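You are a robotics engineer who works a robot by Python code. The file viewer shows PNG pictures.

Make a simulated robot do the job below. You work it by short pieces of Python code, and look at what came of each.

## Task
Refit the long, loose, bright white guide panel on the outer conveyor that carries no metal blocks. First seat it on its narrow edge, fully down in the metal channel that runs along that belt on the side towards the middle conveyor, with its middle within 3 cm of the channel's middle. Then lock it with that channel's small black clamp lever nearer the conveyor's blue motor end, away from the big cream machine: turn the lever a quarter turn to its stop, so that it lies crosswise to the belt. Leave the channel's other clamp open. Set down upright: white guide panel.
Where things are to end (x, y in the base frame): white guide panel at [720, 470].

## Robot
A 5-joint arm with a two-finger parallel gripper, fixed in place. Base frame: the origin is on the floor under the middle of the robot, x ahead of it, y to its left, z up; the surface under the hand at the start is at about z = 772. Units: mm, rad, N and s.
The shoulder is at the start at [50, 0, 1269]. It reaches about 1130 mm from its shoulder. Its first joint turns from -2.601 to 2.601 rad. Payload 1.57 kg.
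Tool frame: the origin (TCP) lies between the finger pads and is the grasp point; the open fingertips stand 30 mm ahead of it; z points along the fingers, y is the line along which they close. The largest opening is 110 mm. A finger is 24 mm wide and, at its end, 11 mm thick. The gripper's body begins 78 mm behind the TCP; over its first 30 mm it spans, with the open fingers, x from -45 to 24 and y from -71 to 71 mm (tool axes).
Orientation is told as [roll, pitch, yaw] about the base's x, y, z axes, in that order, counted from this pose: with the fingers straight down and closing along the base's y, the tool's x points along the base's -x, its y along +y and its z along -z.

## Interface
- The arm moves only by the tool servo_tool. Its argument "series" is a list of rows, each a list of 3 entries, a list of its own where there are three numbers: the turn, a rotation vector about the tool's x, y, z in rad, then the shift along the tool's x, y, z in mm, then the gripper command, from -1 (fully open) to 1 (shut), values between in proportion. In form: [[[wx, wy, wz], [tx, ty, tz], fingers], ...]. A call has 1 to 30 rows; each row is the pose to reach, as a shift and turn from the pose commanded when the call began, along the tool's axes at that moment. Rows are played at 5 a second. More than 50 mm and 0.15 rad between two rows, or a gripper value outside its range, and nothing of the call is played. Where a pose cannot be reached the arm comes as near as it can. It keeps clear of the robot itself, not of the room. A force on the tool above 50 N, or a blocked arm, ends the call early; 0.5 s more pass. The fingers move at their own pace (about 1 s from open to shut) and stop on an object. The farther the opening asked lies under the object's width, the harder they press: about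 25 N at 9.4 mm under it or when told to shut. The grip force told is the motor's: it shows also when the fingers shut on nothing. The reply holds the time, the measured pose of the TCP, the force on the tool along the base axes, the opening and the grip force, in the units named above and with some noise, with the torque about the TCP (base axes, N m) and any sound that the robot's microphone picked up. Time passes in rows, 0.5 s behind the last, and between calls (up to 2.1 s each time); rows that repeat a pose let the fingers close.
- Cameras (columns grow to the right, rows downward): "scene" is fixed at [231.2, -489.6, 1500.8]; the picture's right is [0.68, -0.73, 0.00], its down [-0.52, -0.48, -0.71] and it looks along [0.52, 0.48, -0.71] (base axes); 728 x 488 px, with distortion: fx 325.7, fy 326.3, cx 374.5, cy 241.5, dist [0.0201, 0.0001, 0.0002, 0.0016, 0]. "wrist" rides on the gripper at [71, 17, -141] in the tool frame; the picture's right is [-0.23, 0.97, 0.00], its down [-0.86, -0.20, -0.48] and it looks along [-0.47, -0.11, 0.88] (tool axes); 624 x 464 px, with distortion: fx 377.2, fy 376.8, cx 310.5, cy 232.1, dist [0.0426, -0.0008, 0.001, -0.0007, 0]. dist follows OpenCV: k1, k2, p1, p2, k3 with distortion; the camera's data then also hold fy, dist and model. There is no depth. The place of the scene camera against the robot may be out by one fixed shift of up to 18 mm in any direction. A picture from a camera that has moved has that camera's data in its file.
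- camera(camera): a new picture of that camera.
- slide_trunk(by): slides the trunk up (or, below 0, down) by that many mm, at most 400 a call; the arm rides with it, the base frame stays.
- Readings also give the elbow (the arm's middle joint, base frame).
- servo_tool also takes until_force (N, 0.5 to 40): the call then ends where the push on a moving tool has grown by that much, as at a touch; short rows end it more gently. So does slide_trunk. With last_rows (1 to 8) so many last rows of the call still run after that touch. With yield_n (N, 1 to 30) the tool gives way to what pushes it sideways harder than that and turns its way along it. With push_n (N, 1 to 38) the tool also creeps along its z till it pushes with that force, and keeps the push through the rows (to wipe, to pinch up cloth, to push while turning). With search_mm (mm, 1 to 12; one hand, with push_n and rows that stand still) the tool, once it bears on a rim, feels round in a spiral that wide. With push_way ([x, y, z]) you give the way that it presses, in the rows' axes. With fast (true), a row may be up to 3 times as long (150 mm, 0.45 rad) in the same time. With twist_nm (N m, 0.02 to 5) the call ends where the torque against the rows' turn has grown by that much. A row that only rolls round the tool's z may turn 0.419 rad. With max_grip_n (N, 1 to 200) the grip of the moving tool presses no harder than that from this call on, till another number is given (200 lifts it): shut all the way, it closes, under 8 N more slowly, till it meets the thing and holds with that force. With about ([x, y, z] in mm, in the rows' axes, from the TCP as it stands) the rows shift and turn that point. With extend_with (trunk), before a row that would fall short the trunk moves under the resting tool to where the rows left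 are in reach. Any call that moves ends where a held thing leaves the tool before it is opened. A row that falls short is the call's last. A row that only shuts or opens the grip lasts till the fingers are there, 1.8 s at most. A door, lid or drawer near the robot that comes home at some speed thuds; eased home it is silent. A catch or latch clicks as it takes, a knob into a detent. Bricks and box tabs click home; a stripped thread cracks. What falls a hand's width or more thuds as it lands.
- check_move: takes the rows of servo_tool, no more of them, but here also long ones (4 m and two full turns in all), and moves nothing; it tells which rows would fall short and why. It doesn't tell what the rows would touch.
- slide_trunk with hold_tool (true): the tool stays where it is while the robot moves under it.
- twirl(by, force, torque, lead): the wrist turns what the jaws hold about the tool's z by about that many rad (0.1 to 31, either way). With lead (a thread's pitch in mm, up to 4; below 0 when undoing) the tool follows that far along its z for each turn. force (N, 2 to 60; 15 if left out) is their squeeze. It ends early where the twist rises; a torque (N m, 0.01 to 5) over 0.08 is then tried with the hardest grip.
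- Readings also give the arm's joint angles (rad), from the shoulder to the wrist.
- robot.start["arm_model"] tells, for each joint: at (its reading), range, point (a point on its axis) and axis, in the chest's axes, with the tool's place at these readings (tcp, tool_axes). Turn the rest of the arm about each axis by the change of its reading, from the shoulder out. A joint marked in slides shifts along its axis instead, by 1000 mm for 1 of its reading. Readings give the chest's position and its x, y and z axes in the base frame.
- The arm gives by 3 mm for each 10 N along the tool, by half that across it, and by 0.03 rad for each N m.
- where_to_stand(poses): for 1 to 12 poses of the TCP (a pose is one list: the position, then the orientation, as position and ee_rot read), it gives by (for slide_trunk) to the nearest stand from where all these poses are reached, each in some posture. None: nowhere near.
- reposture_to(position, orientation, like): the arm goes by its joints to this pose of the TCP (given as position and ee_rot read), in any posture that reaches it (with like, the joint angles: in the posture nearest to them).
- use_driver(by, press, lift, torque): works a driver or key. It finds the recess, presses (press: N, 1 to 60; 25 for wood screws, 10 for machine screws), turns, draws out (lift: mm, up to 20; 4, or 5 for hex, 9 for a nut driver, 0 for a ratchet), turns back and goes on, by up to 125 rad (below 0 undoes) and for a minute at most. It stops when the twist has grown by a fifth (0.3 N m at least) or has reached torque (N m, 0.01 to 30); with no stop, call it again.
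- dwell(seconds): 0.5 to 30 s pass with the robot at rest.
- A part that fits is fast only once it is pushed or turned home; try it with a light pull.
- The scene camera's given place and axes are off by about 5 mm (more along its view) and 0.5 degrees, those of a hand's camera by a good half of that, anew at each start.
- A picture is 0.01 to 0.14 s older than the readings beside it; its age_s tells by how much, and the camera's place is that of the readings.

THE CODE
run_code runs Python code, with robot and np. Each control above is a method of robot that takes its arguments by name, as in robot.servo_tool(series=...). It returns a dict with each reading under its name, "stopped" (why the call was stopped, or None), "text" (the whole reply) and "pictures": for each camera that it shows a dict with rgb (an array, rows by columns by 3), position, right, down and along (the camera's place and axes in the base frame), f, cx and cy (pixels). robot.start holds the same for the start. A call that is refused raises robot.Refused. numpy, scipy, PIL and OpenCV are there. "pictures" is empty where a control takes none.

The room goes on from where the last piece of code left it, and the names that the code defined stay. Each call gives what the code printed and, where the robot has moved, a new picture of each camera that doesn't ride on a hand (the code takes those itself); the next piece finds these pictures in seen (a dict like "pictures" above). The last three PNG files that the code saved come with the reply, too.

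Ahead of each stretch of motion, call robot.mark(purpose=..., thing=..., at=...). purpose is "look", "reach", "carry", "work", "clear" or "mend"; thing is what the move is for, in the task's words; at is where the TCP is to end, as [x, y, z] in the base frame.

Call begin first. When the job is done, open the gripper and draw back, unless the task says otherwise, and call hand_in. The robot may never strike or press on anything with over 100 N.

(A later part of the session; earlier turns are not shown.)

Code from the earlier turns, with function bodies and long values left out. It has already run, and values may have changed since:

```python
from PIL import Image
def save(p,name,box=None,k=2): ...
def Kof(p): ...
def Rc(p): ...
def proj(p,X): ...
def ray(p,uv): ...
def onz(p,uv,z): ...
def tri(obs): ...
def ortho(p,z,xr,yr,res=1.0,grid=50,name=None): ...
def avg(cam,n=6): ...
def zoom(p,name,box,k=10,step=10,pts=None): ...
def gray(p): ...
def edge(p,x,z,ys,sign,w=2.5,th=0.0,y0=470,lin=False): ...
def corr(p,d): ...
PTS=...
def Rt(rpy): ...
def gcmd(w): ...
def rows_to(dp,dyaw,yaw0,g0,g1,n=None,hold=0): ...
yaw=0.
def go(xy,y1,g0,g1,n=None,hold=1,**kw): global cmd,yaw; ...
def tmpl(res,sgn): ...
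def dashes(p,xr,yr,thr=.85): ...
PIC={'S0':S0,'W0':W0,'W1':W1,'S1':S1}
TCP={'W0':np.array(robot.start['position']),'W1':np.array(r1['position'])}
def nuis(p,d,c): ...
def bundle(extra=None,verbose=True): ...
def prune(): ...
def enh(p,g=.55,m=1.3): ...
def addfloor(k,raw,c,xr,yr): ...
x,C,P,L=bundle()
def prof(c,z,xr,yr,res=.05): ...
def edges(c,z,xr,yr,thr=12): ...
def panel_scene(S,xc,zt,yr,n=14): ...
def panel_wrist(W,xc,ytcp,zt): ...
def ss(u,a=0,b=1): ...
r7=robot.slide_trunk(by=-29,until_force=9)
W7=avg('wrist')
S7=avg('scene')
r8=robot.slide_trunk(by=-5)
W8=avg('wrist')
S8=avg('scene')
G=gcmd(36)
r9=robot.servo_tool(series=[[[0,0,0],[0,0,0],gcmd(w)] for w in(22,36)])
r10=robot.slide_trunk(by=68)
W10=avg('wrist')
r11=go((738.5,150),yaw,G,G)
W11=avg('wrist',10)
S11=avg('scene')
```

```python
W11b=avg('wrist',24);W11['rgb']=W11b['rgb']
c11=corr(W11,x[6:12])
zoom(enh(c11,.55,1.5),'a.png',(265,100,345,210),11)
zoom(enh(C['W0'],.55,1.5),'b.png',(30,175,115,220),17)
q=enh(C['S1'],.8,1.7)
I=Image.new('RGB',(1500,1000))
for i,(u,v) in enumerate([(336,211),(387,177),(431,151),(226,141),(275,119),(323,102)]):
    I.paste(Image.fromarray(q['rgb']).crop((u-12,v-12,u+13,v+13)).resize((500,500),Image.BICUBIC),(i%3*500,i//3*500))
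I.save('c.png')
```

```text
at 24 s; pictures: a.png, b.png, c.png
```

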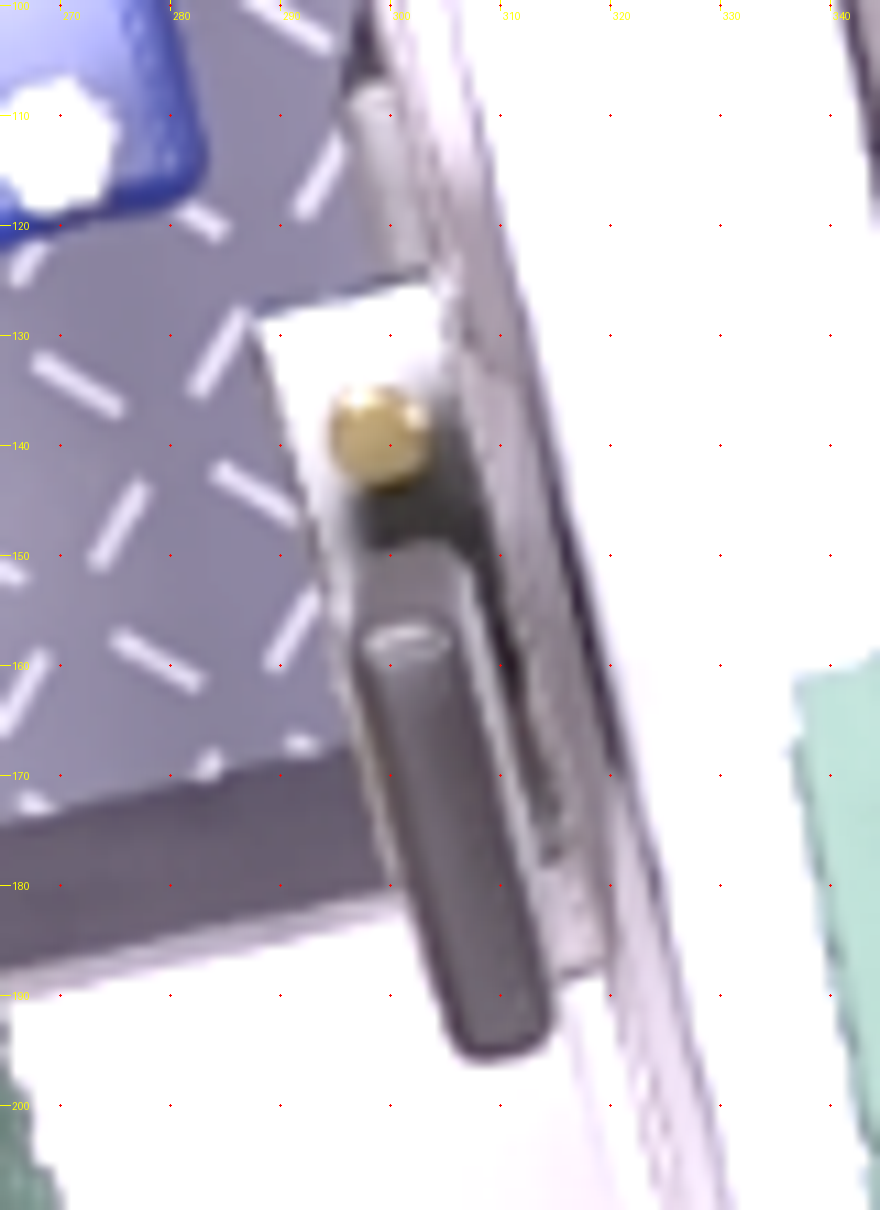

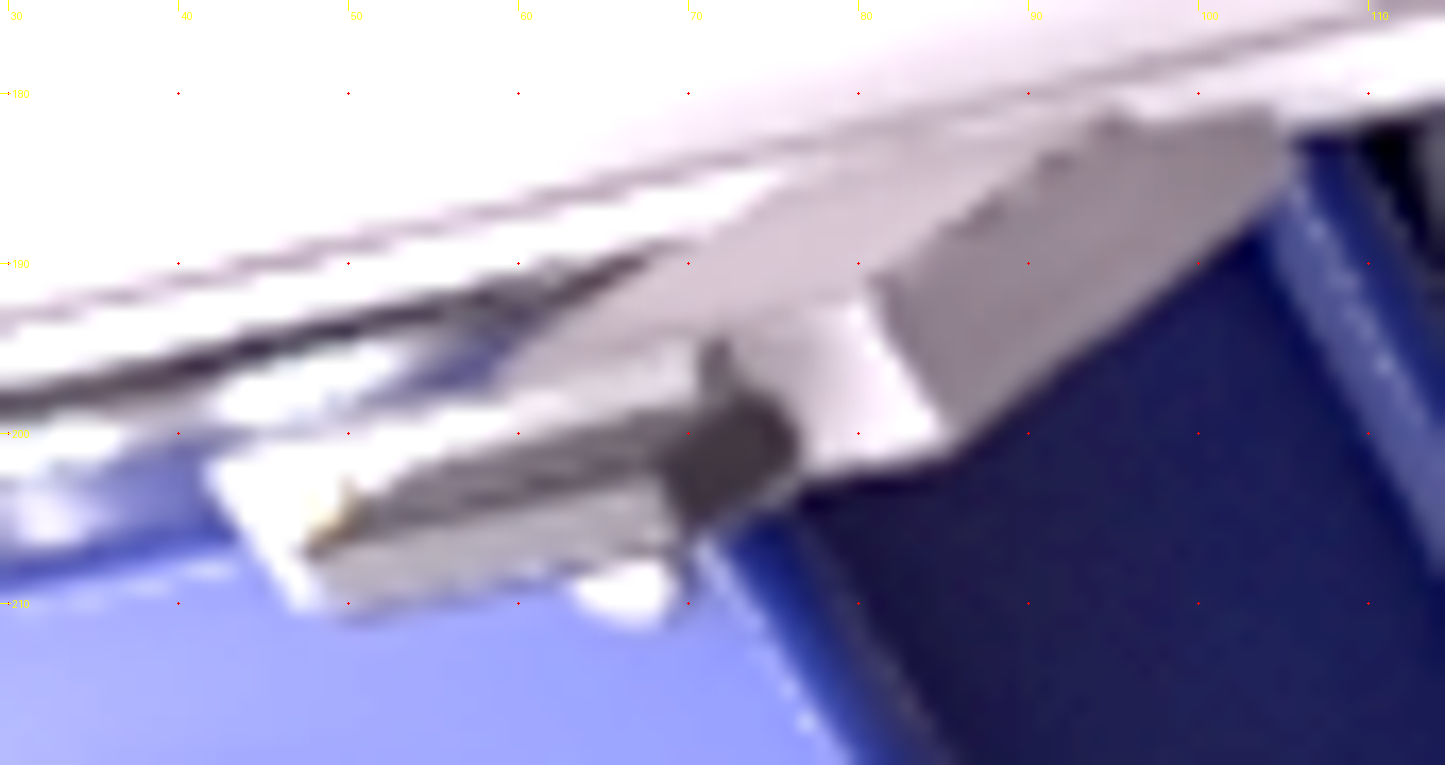

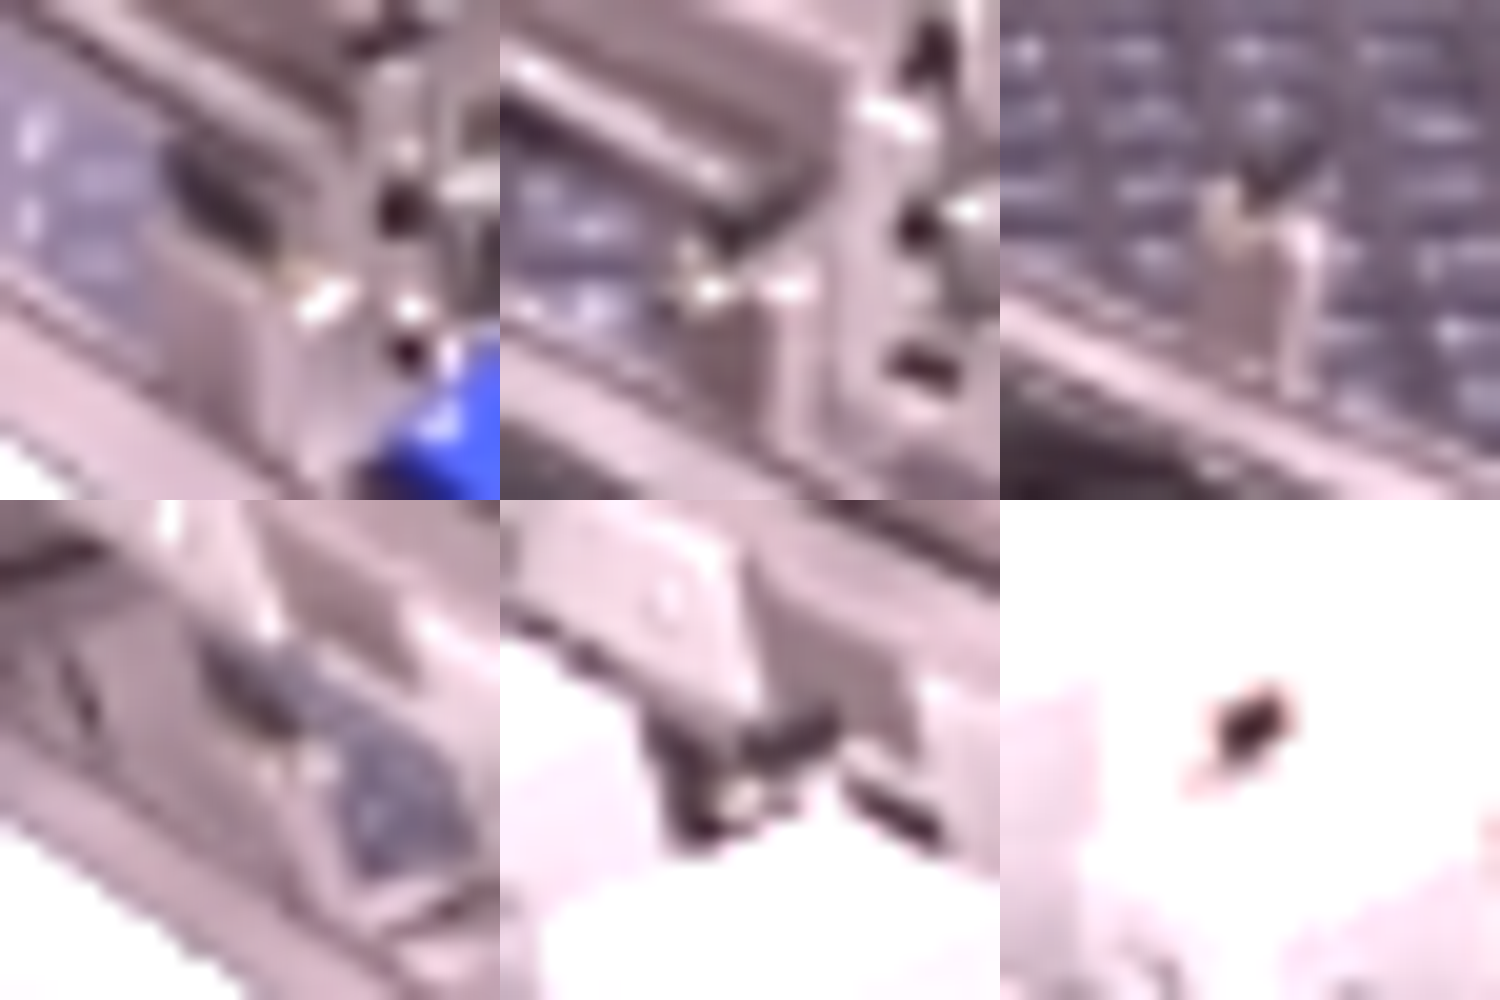

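```python
PIC['W11']=W11;TCP['W11']=np.array(r11['position']);addfloor('W11',W11,c11,(-400,1900),(0,1000))
g=W11['rgb'].astype(float).min(2)
def cen(u,v,r=9,t=170):
    a=g[v-r:v+r+1,u-r:u+r+1]>t;yy,xx=np.nonzero(a);return (u-r+xx.mean(),v-r+yy.mean())
for k,uv in {'b0':cen(193,37,14,200),'b3':cen(183,133,8,150),'b4':cen(269,113,8,200)}.items():
    print(k,uv);PTS[k].append(('W11',uv))
PTS.update({'q0':[('W11',(287.7,128.3)),('W0',(47.2,210.8))],'q1':[('W11',(304.3,124.7)),('W0',(41.5,201.8))],'q2':[('W11',(319.5,187.3)),('W0',(80.5,191.6))],
'l0':[('W11',(301.3,157)),('W0',(49,209))],'l1':[('W11',(310.3,195.3)),('W0',(69.2,204.2))],'br':[('W11',(299,139)),('W0',(49,205))]})
x,C,P,L=bundle()
print(onz(C['W0'],(85.7,200.7),P['q2'][2]))
ortho(enh(C['W11'],.6,1.4),P['q2'][2],(715,755),(115,175),0.05,5,'a.png')
ortho(enh(C['W11'],.6,1.4),P['l1'][2],(715,755),(115,175),0.05,5,'b.png')
```

```text
W11 121 89 [-1.5  1.3] [1.  0.6]
b0 (np.float64(192.78929765886286), np.float64(36.565217391304344))
b3 (np.float64(182.75324675324674), np.float64(133.32467532467533))
b4 (np.float64(269.1756756756757), np.float64(112.70270270270271))
cost 129.24248547029097 [ 2.88 15.84 15.04 -1.33  0.84  2.51  4.38  1.34  1.5   1.05  2.02 -1.35  1.09  0.87  0.45 -2.12 -0.8  -0.35] 
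 [[ 0.01  0.09 -0.22  0.49  0.29  0.27]
 [-0.3   0.1  -0.2   0.36 -1.11 -1.82]
 [ 0.16  0.43  1.05 -0.52  0.17  0.72]
 [ 0.18 -0.61 -0.62  0.38 -0.45 -0.06]]
{'b0': array([781.8,  71.3, 787.9]), 'b1': array([753.4,  47.2, 781.6]), 'b2': array([810. ,  46.9, 781.7]), 'b3': array([810.1, 119.5, 781.6]), 'b4': array([753.8, 119.6, 781.6]), 'k0': array([874.5, 671.1, 845. ]), 'k1': array([949.6, 671.8, 845.1]), 'k2': array([873.7, 734.7, 845. ]), 'k3': array([948.9, 736. , 845. ]), 'q0': array([741.8, 124.6, 813.2]), 'q1': array([732.3, 124.7, 813.4]), 'q2': array([732.4, 164. , 808.2]), 'l0': array([737.1, 138. , 825.9]), 'l1': array([737.2, 160.1, 826.8]), 'br': array([736.8, 131.2, 814.9])}
{'ptn': array([663.9, 809.3]), 'ptf': array([681.6, 809.3]), 'pbn': array([664. , 772.6]), 'cn': array([705.9, 778.4]), 'g1f': array([609.8, 809.9]), 'g2f': array([862.9, 810.1]), 'cf': array([733.6, 777.9])}
[742.52273227 163.90477485 808.23226849]
at 24 s; pictures: a.png, b.png
```

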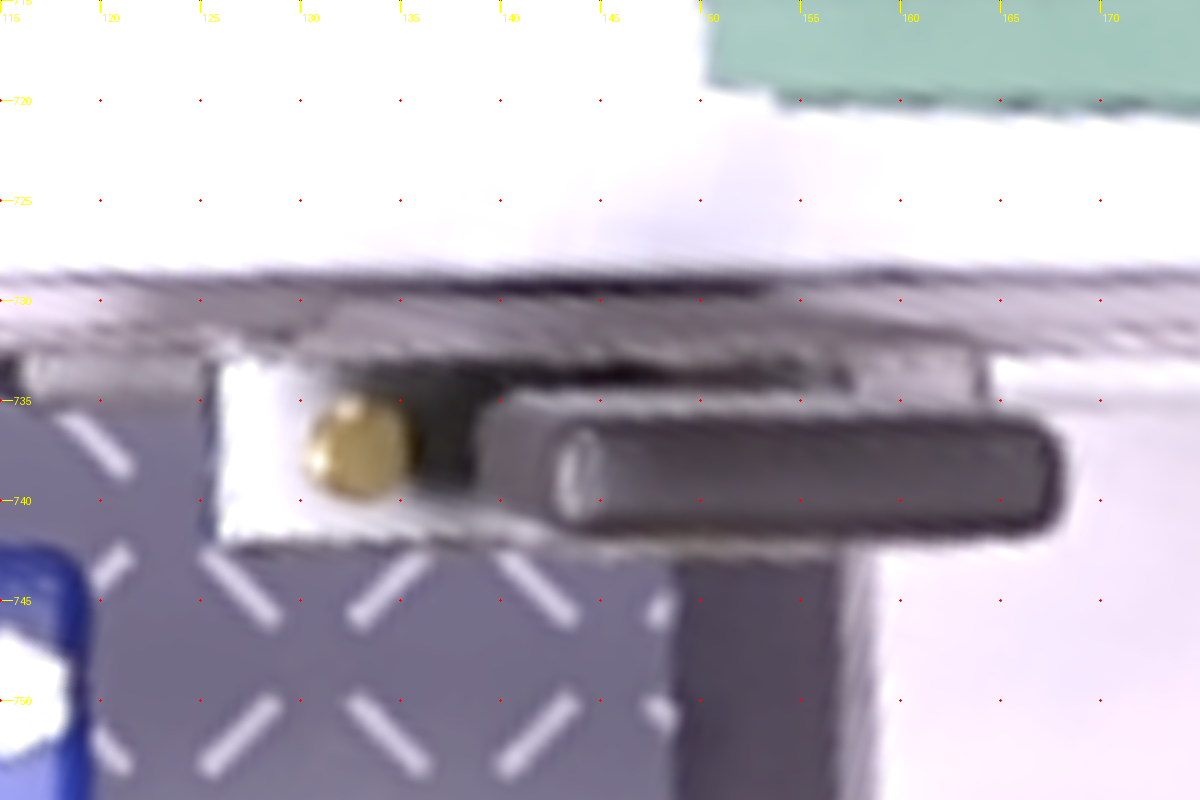

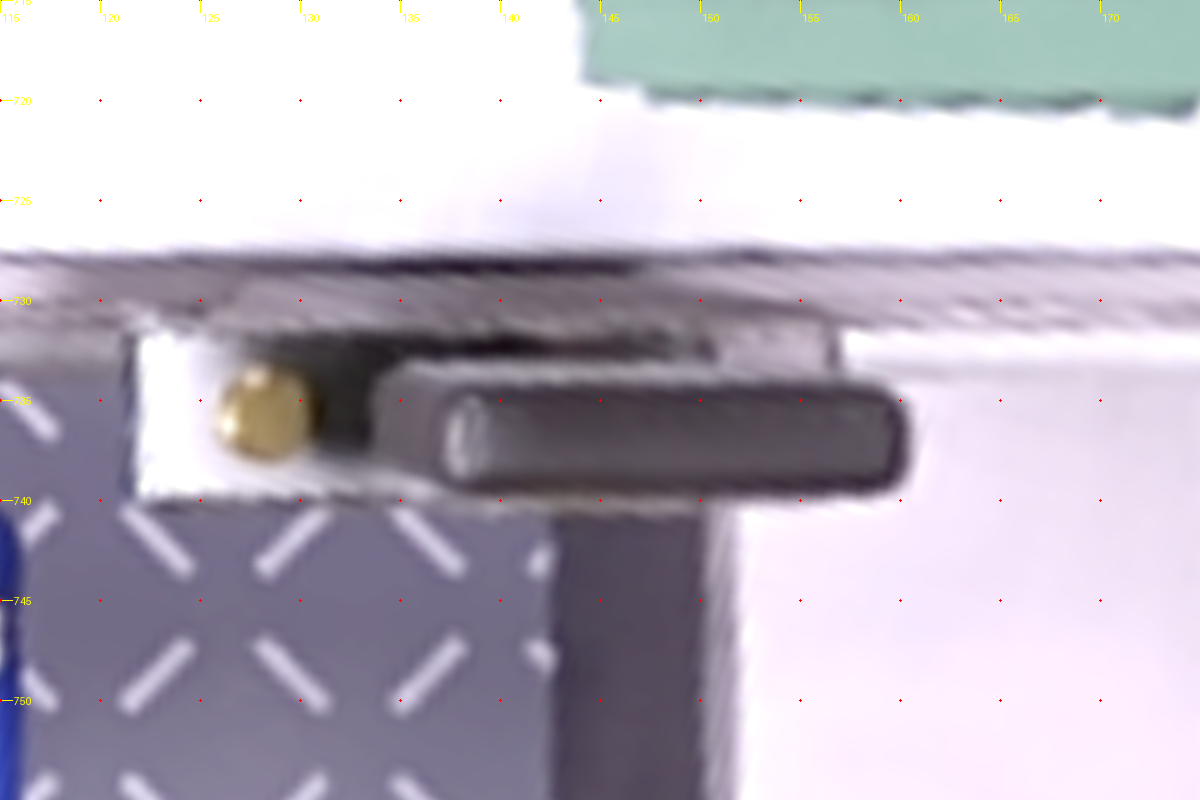

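```python
q=enh(C['S1'],.8,1.7)
for nm,dx,box in[('a.png',253.3,(374,165,400,191)),('b.png',506.6,(418,138,444,164))]:
    X=737.2+dx
    pts=[[X-7.2,144.5,826.5],[X+15.8,144.5,826.5],[X-7.2,141.5,815.5],[X+15.8,141.5,815.5],[X-13.3,144.5,815],[X,125,811],[X-5,164,811]]
    zoom(q,nm,box,30,pts=pts)
zoom(q,'c.png',(323,198,349,224),30,pts=[[737.2,137.3,826.5],[737.2,160.3,826.5],[734.2,137.3,815.5],[734.2,160.3,815.5],[737.2,131.2,815],[737.2,125,811],[732.2,164,811]])
```

```text
at 24 s; pictures: a.png, b.png, c.png
```

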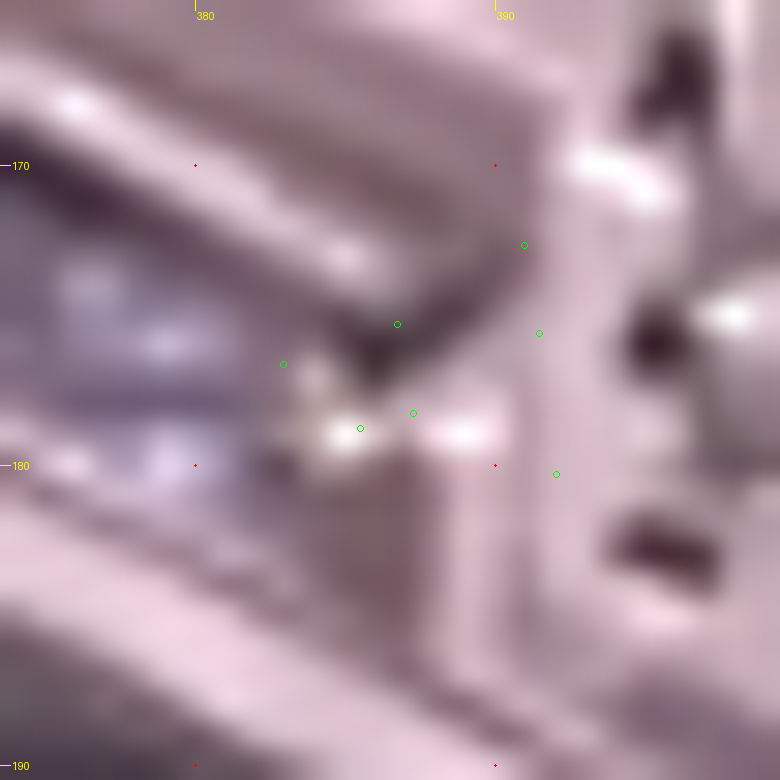

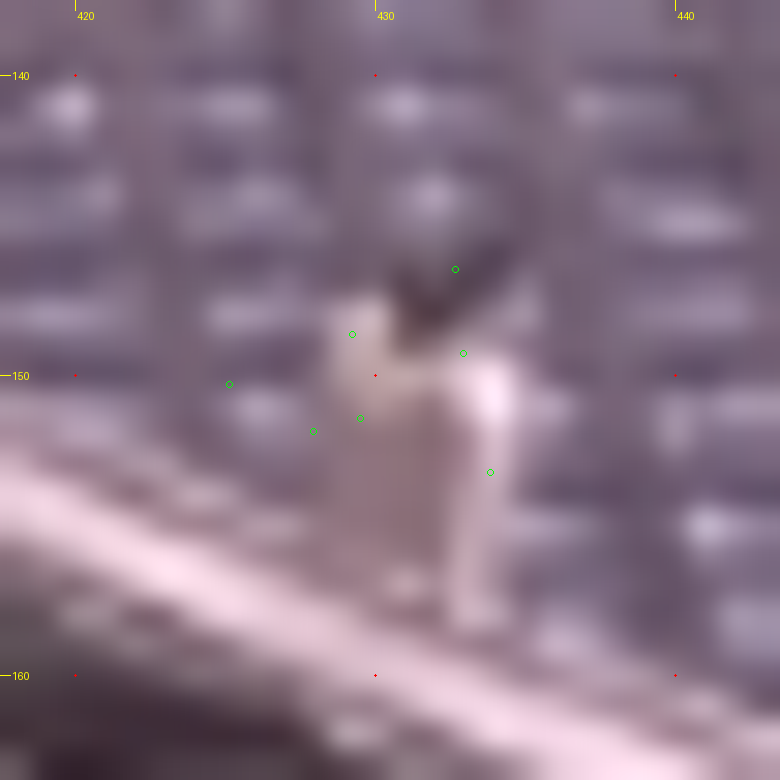

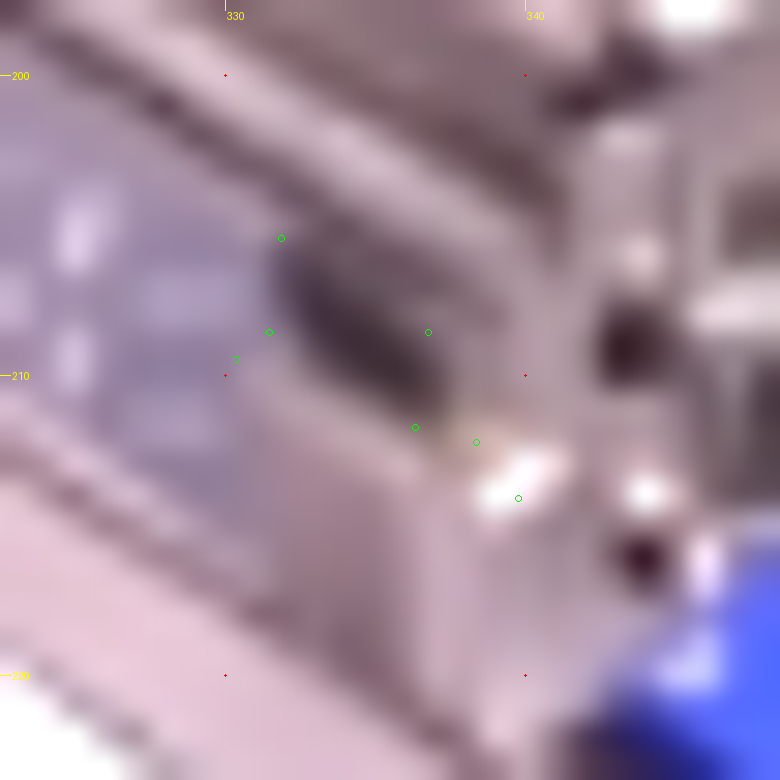

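```python
def onx(p,uv,xx):
    d=ray(p,uv);return p['position']+d*((xx-p['position'][0])/d[...,0])[...,None]
print('post -y edge W0',onx(C['W0'],[(59,197),(65,191.7),(75,185)],732.4))
print('post +y edge W0',onx(C['W0'],[(80.5,191.6),(88,186.5),(94,182)],732.4))
print('arm +y end',onx(C['W0'],[(70.7,194.8)],732.4),onz(C['W11'],(314.5,178.3),813.3))
print('post edges scene',onx(C['S1'],[(331.2,214),(336.2,217)],732.4))
print('foot plate',onz(C['W11'],[(298,107),(327.5,230.5)],772))
for py in(145,149,152):
    X=990.5;dy=0
    print(py,np.round(proj(C['S1'],[[X-(py-125.5),py,813],[X,140,808],[X-(py-137.3),py-3,815],[X+160.3-py,py-3,815],[X,163,808]]),1).tolist())
ortho(enh(C['W0'],.8,1.2),813.3,(715,755),(110,190),0.06,5,'a.png')
ortho(C['W11'],813.3,(715,755),(110,190),0.06,5,'b.png')
```

```text
post -y edge W0 [[732.4        141.30953784 809.66671693]
 [732.4        138.09018067 793.87610071]
 [732.4        138.00736555 774.63720509]]
post +y edge W0 [[732.4        163.36448987 807.32793013]
 [732.4        163.93104191 793.67198609]
 [732.4        163.43375841 780.29845276]]
arm +y end [[732.4        154.99464851 811.21489818]] [733.7675914 155.8521599 813.3      ]
post edges scene [[732.4        162.84933016 792.58891805]
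 [732.4        138.63702297 793.98290439]]
foot plate [[736.5160532  122.2214873  772.        ]
 [736.83140853 213.73599203 772.        ]]
145 [[384.2, 179.9], [388.9, 179.4], [387.1, 178.4], [391.3, 175.7], [384.1, 176.9]]
149 [[382.6, 180.0], [388.9, 179.4], [385.5, 178.4], [389.7, 175.8], [384.1, 176.9]]
152 [[381.5, 180.0], [388.9, 179.4], [384.3, 178.5], [388.6, 175.8], [384.1, 176.9]]
at 24 s; pictures: a.png, b.png
```

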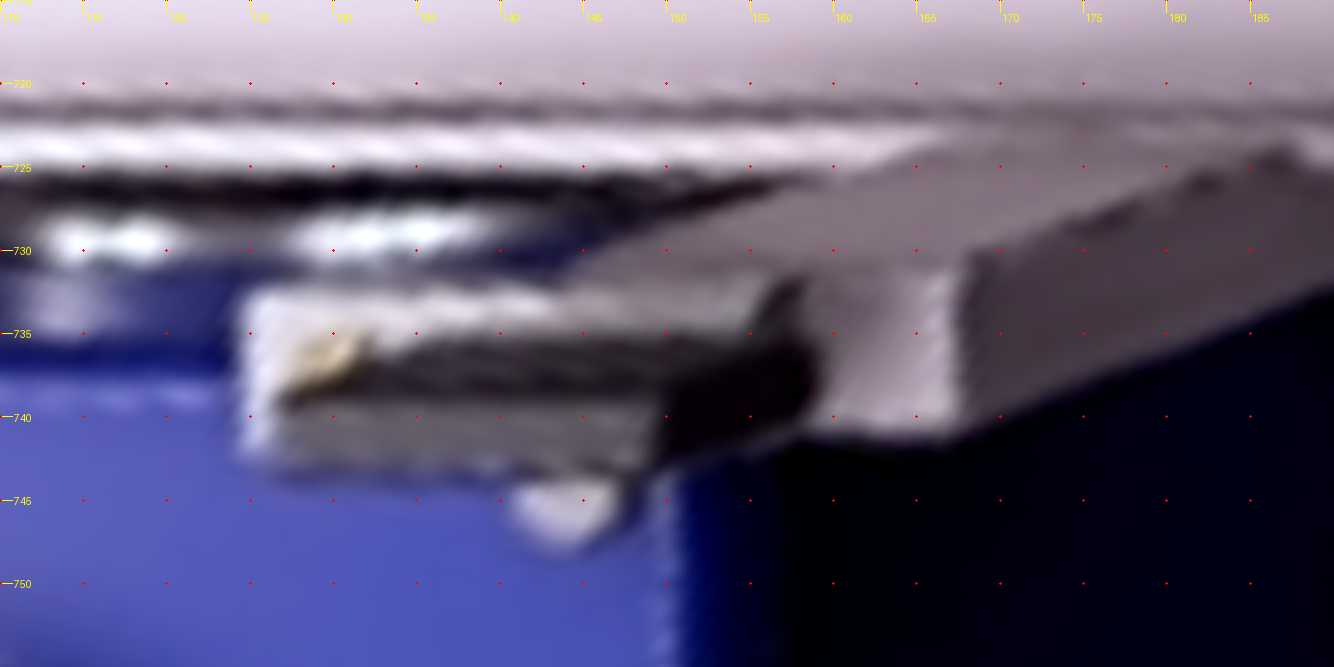

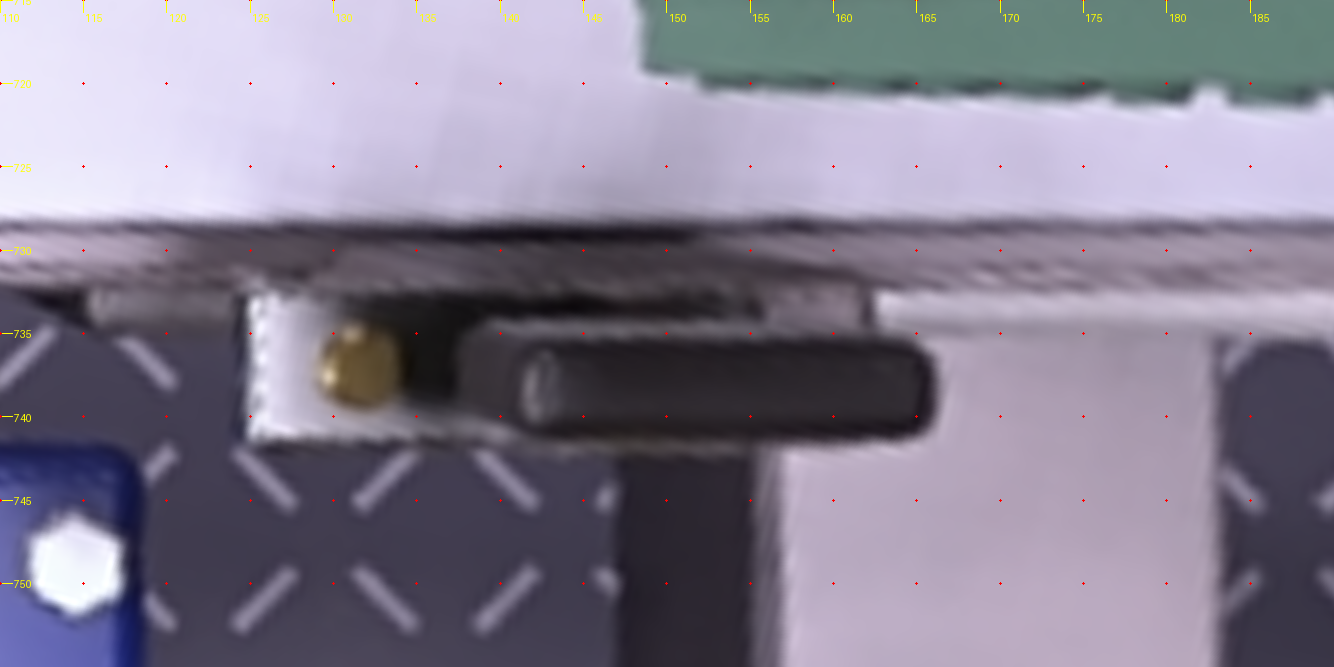

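```python
robot.mark(purpose='reach',thing='black clamp lever nearer the blue motor end',at=[737.2,149.8,846])
r12=robot.slide_trunk(by=-32,until_force=6);print(r12['text'])
W12=avg('wrist',10);c12=corr(W12,x[6:12])
save(W12,'a.png',None,2)
ortho(enh(c12,.7,1.3),813.3,(705,775),(110,190),0.07,5,'b.png')
zoom(enh(c12,.7,1.3),'c.png',(230,120,390,280),7)
```

```text
time: 26.7
position: [737.9, 148.8, 848.8]
ee_rot: [-0.003, -0.002, 1.57]
force: [-0.3, 0.3, -0.8]
torque: [0.02, 0.01, 0.0]
grip_width: 35.6
finger_force: 0.1
joint angles: [-0.215, 0.0, 0.0, 0.183, 0.0, -1.567, -1.358]
elbow: [641.1, 125.7, 1089.5]
trunk travel left (down, up): [-581.0, 389.0]
chest position: [0.8, -0.5, 1085.5]
chest axes: [[1.0, 0.0, 0.0001], [0.0, 1.0, 0.0], [-0.0001, 0.0, 1.0]]
at 27 s; pictures: scene, a.png, b.png, c.png
```

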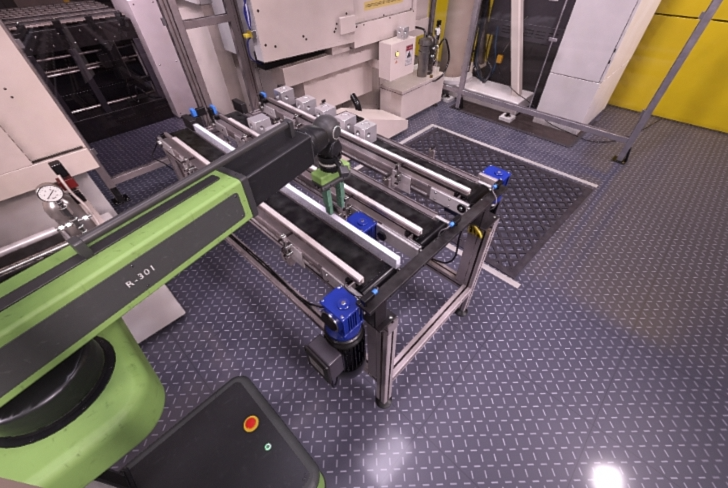

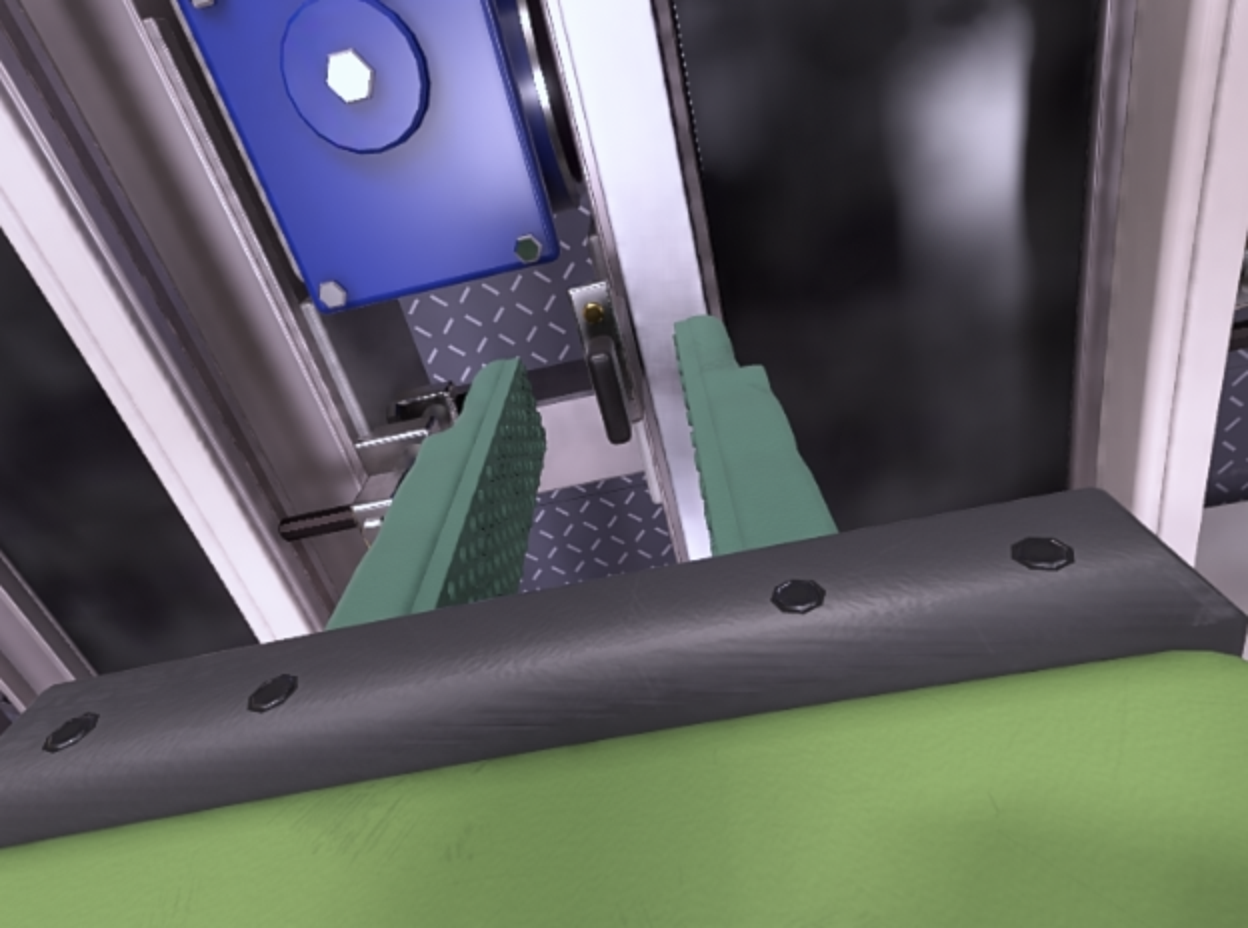

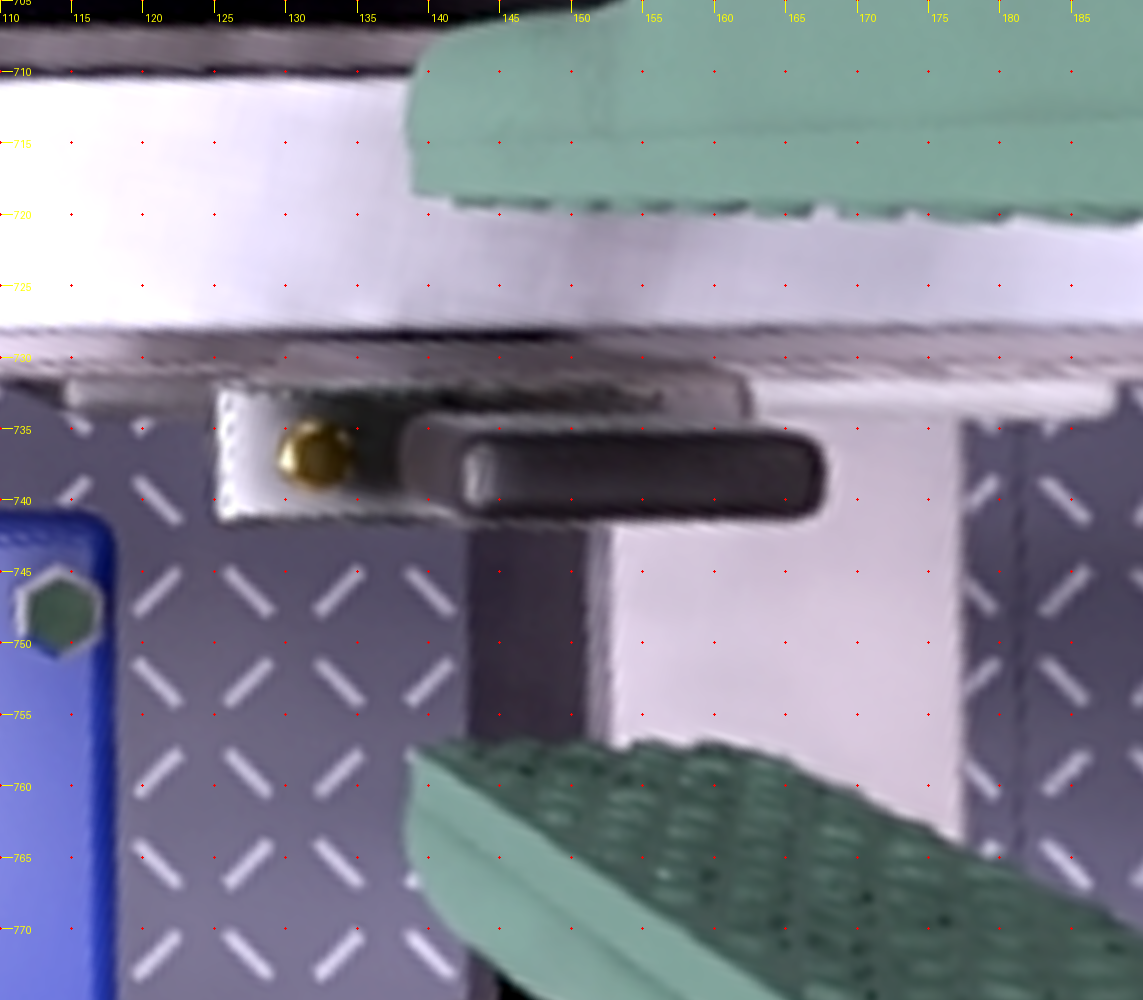

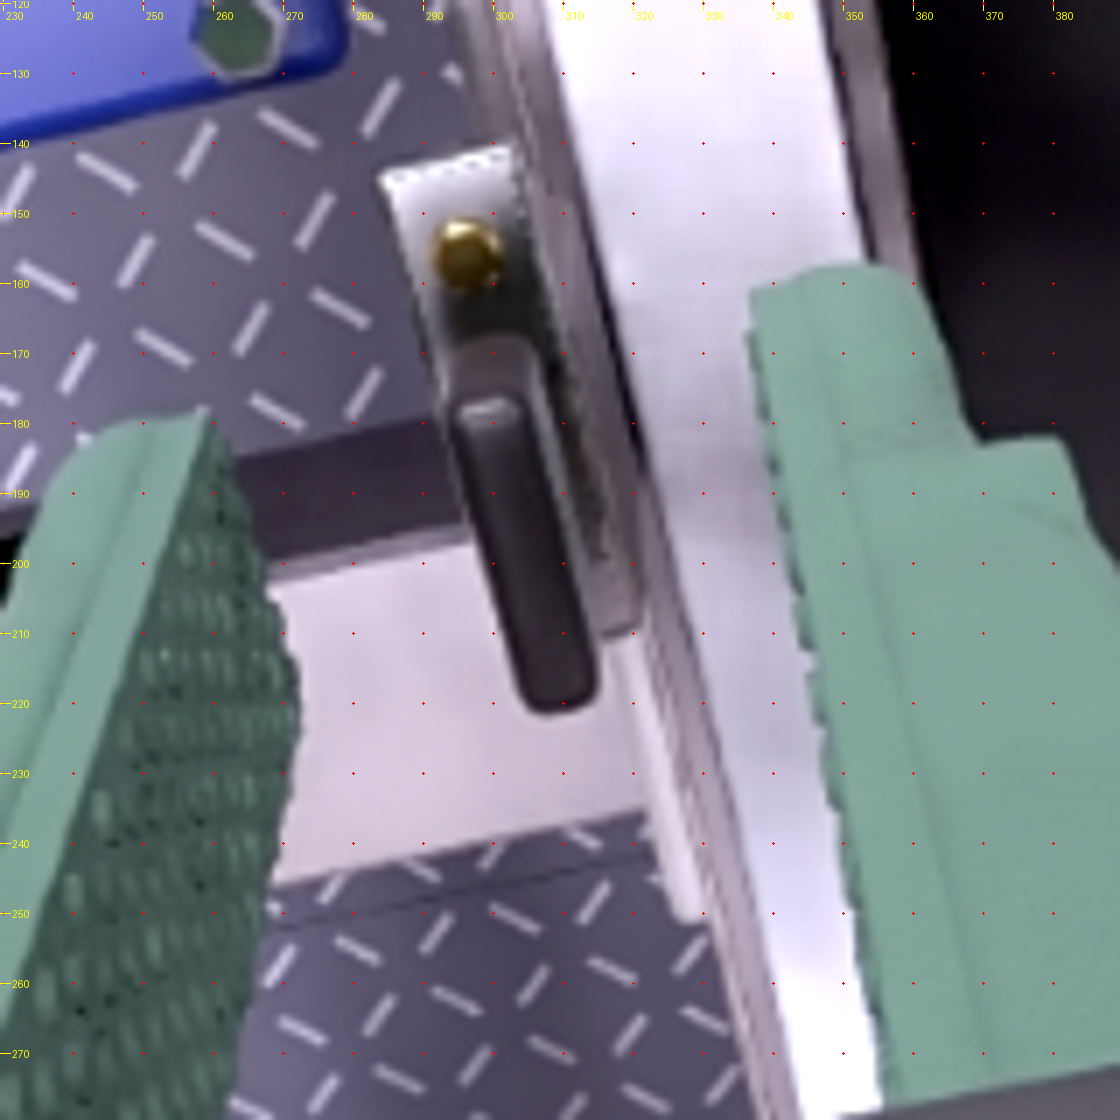

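```python
t=list(map(float,Rt([0,0,yaw]).T@np.array([-0.8,1.3,0])))
r13=robot.servo_tool(series=[[[0,0,0],t,gcmd(w)] for w in(26,17,10,0,0,0)]);print(r13['text'])
W13=avg('wrist',6);c13=corr(W13,x[6:12])
zoom(enh(c13,.7,1.3),'c.png',(230,120,390,280),6)
```

```text
time: 28.3
position: [737.6, 152.2, 848.4]
ee_rot: [-0.002, -0.002, 1.57]
force: [-2.9, 0.1, 0.1]
mean force: [-1.7, -0.21, -0.36]
torque: [0.0, 0.02, 0.0]
grip_width: 5.9
finger_force: 24.5
joint angles: [-0.216, 0.0, 0.0, 0.183, 0.0, -1.569, -1.354]
elbow: [637.3, 130.7, 1086.9]
joints allow a turn about the tool's z of: [4.363, -1.571]
trunk travel left (down, up): [-581.0, 389.0]
chest position: [0.8, -0.4, 1085.5]
chest axes: [[1.0, 0.0, 0.0001], [0.0, 1.0, -0.0001], [-0.0001, 0.0001, 1.0]]
at 28 s; pictures: scene, c.png
```

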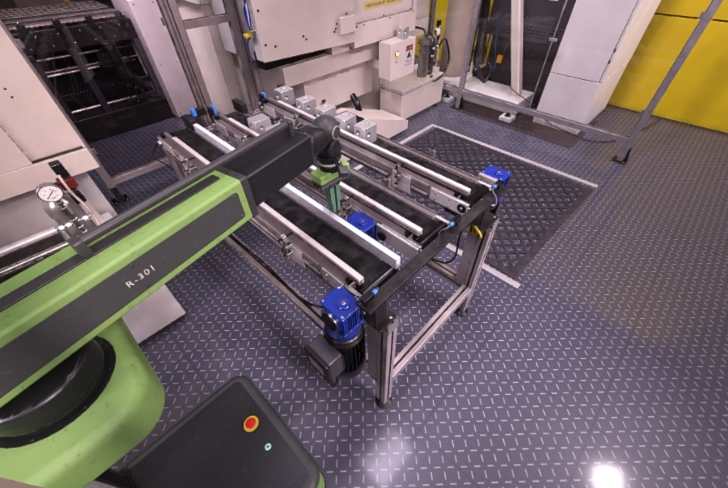

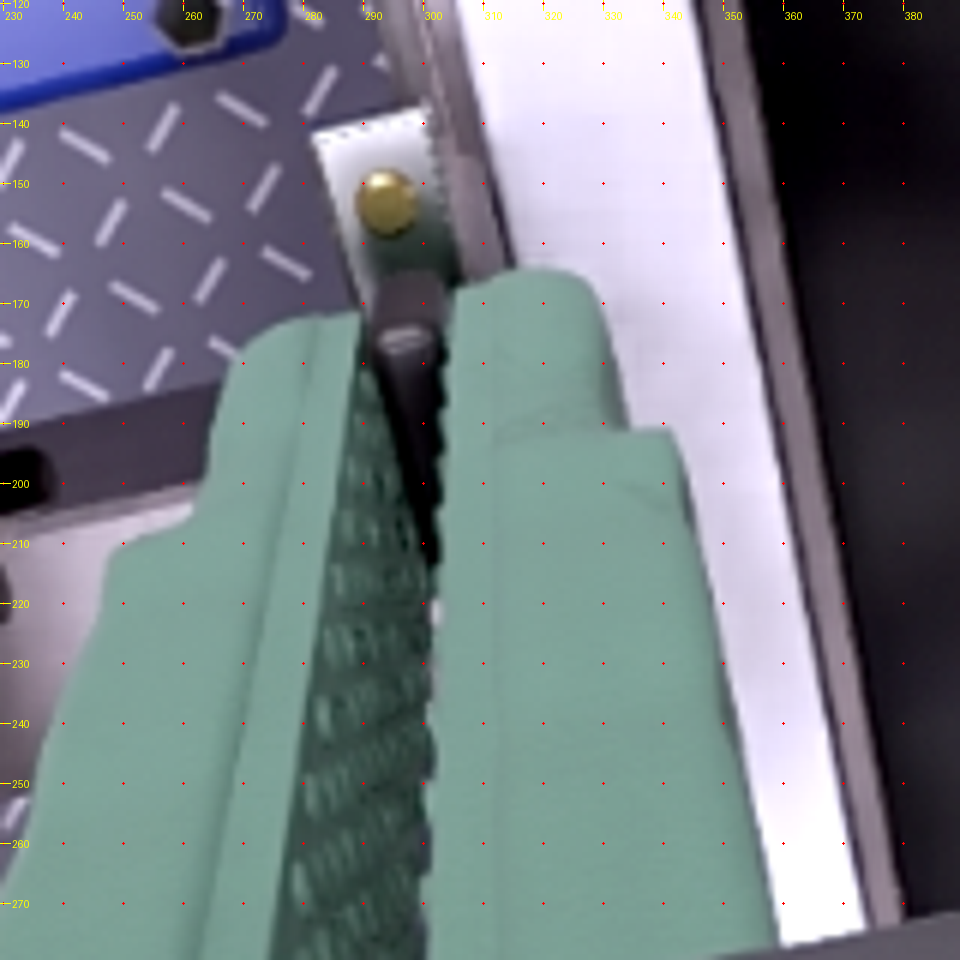

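```python
robot.mark(purpose='work',thing='black clamp lever nearer the blue motor end',at=[737.2,150,848])
ang=[.03,.09,.18,.29,.41,.53,.65,.77,.89,1.01,1.13,1.24,1.33,1.40,1.46,1.50,1.53,1.555,1.575,1.595,1.61,1.625,1.64]
r14=robot.servo_tool(series=[[[0,0,a],[0,0,0],1] for a in ang],twist_nm=0.25,until_force=25);print(r14['text'])
W14=avg('wrist',6);c14=corr(W14,x[6:12])
save(W14,'a.png',None,2)
ortho(enh(c14,.9,1.15),813.3,(695,775),(110,190),0.08,5,'b.png')
```

```text
time: 30.4
position: [737.3, 151.4, 848.9]
ee_rot: [-0.002, -0.003, 1.034]
force: [0.9, 0.6, 0.8]
torque: [-0.06, 0.07, -0.2]
grip_width: 5.9
finger_force: 25.2
joint angles: [-0.216, 0.0, 0.0, 0.185, 0.0, -1.569, -0.82]
elbow: [637.3, 130.7, 1086.9]
joints allow a turn about the tool's z of: [3.84, -2.094]
trunk travel left (down, up): [-581.0, 389.0]
chest position: [0.8, -0.5, 1085.5]
chest axes: [[1.0, 0.0, 0.0001], [0.0, 1.0, 0.0], [-0.0001, 0.0, 1.0]]
stopped in row 8: the torque grew by the amount asked; the commanded pose is now the measured one
at 30 s; pictures: scene, a.png, b.png
```

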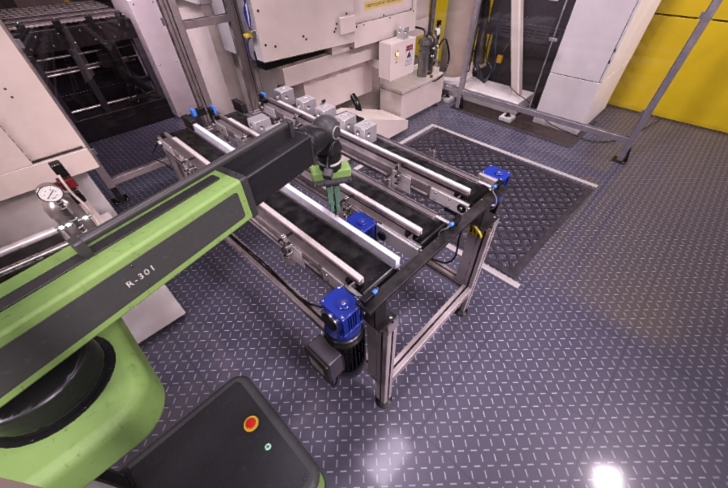

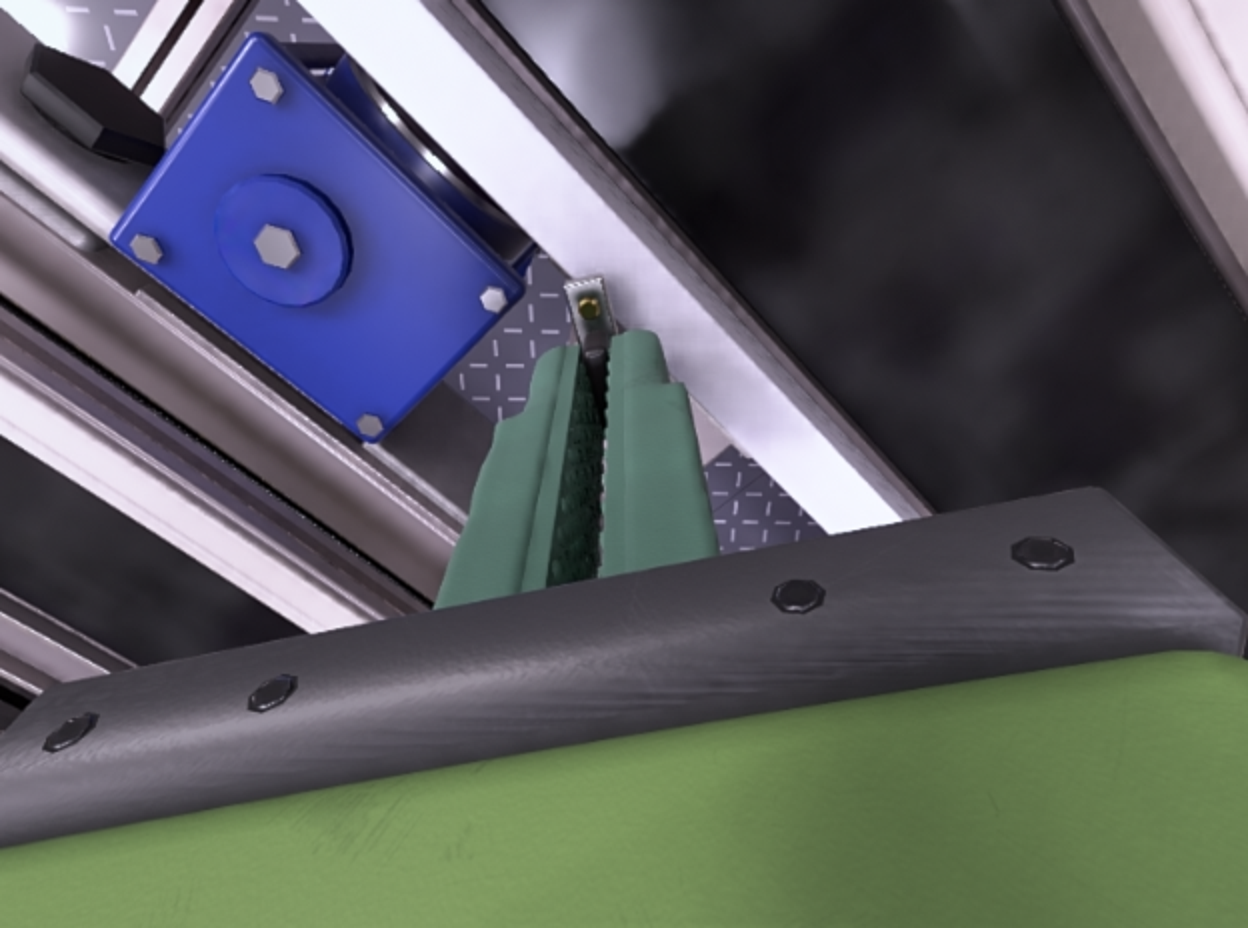

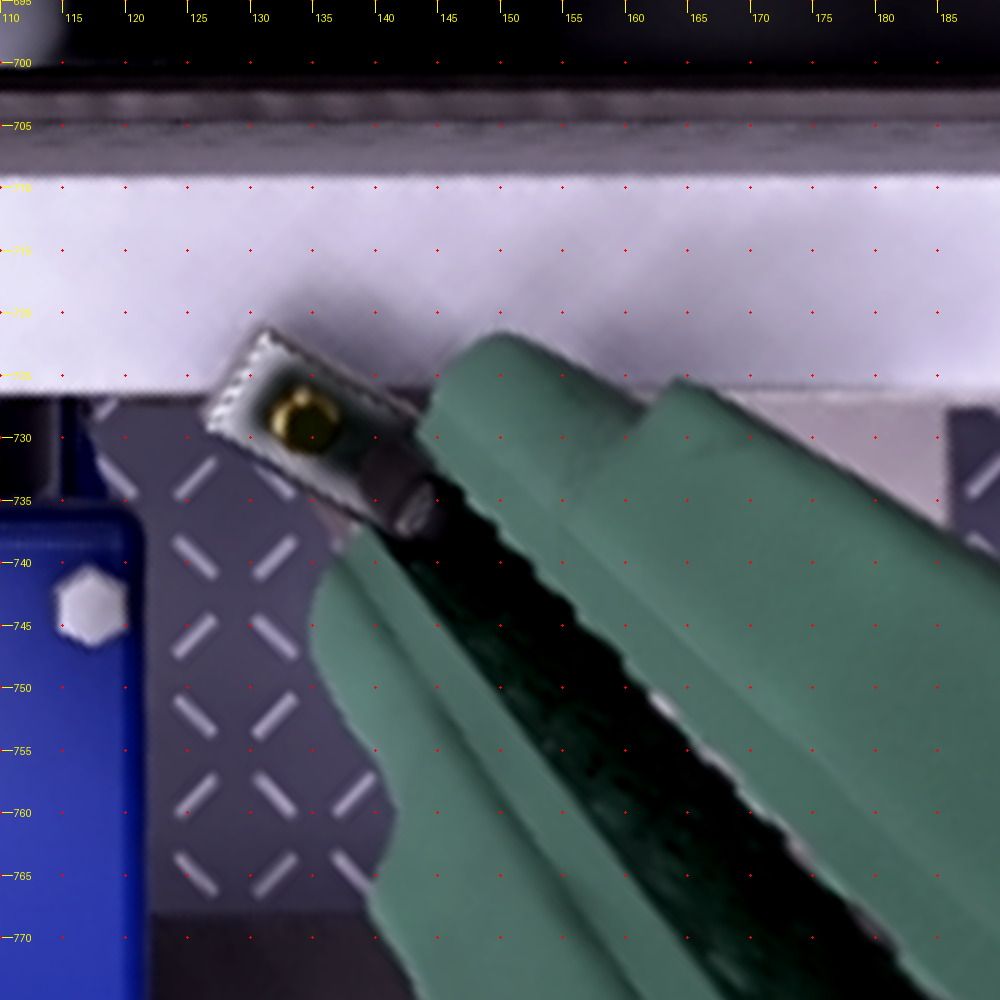

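```python
ang=[.03,.08,.16,.25,.34,.43,.52,.61,.70,.78,.85,.91,.955,.99,1.015,1.035,1.05,1.065,1.08,1.095]
r15=robot.servo_tool(series=[[[0,0,a],[0,0,0],1] for a in ang],twist_nm=0.65,until_force=25);print(r15['text'])
W15=avg('wrist',6);c15=corr(W15,x[6:12])
save(W15,'a.png',None,2)
ortho(enh(c15,.9,1.15),813.3,(695,775),(110,190),0.08,5,'b.png')
```

```text
time: 35.4
position: [738.3, 150.7, 848.3]
ee_rot: [0.0, -0.001, -0.032]
force: [1.1, -4.5, 0.3]
torque: [0.09, 0.02, 0.61]
grip_width: 6.2
finger_force: 25.3
joint angles: [-0.215, 0.0, 0.0, 0.185, -0.002, -1.569, 0.246]
elbow: [640.8, 127.0, 1085.5]
joints allow a turn about the tool's z of: [2.618, -3.142]
trunk travel left (down, up): [-581.0, 389.0]
chest position: [0.8, -0.8, 1085.4]
chest axes: [[1.0, 0.0, 0.0], [0.0, 1.0, 0.0003], [0.0, -0.0003, 1.0]]
heard: click
at 35 s; pictures: scene, a.png, b.png
```

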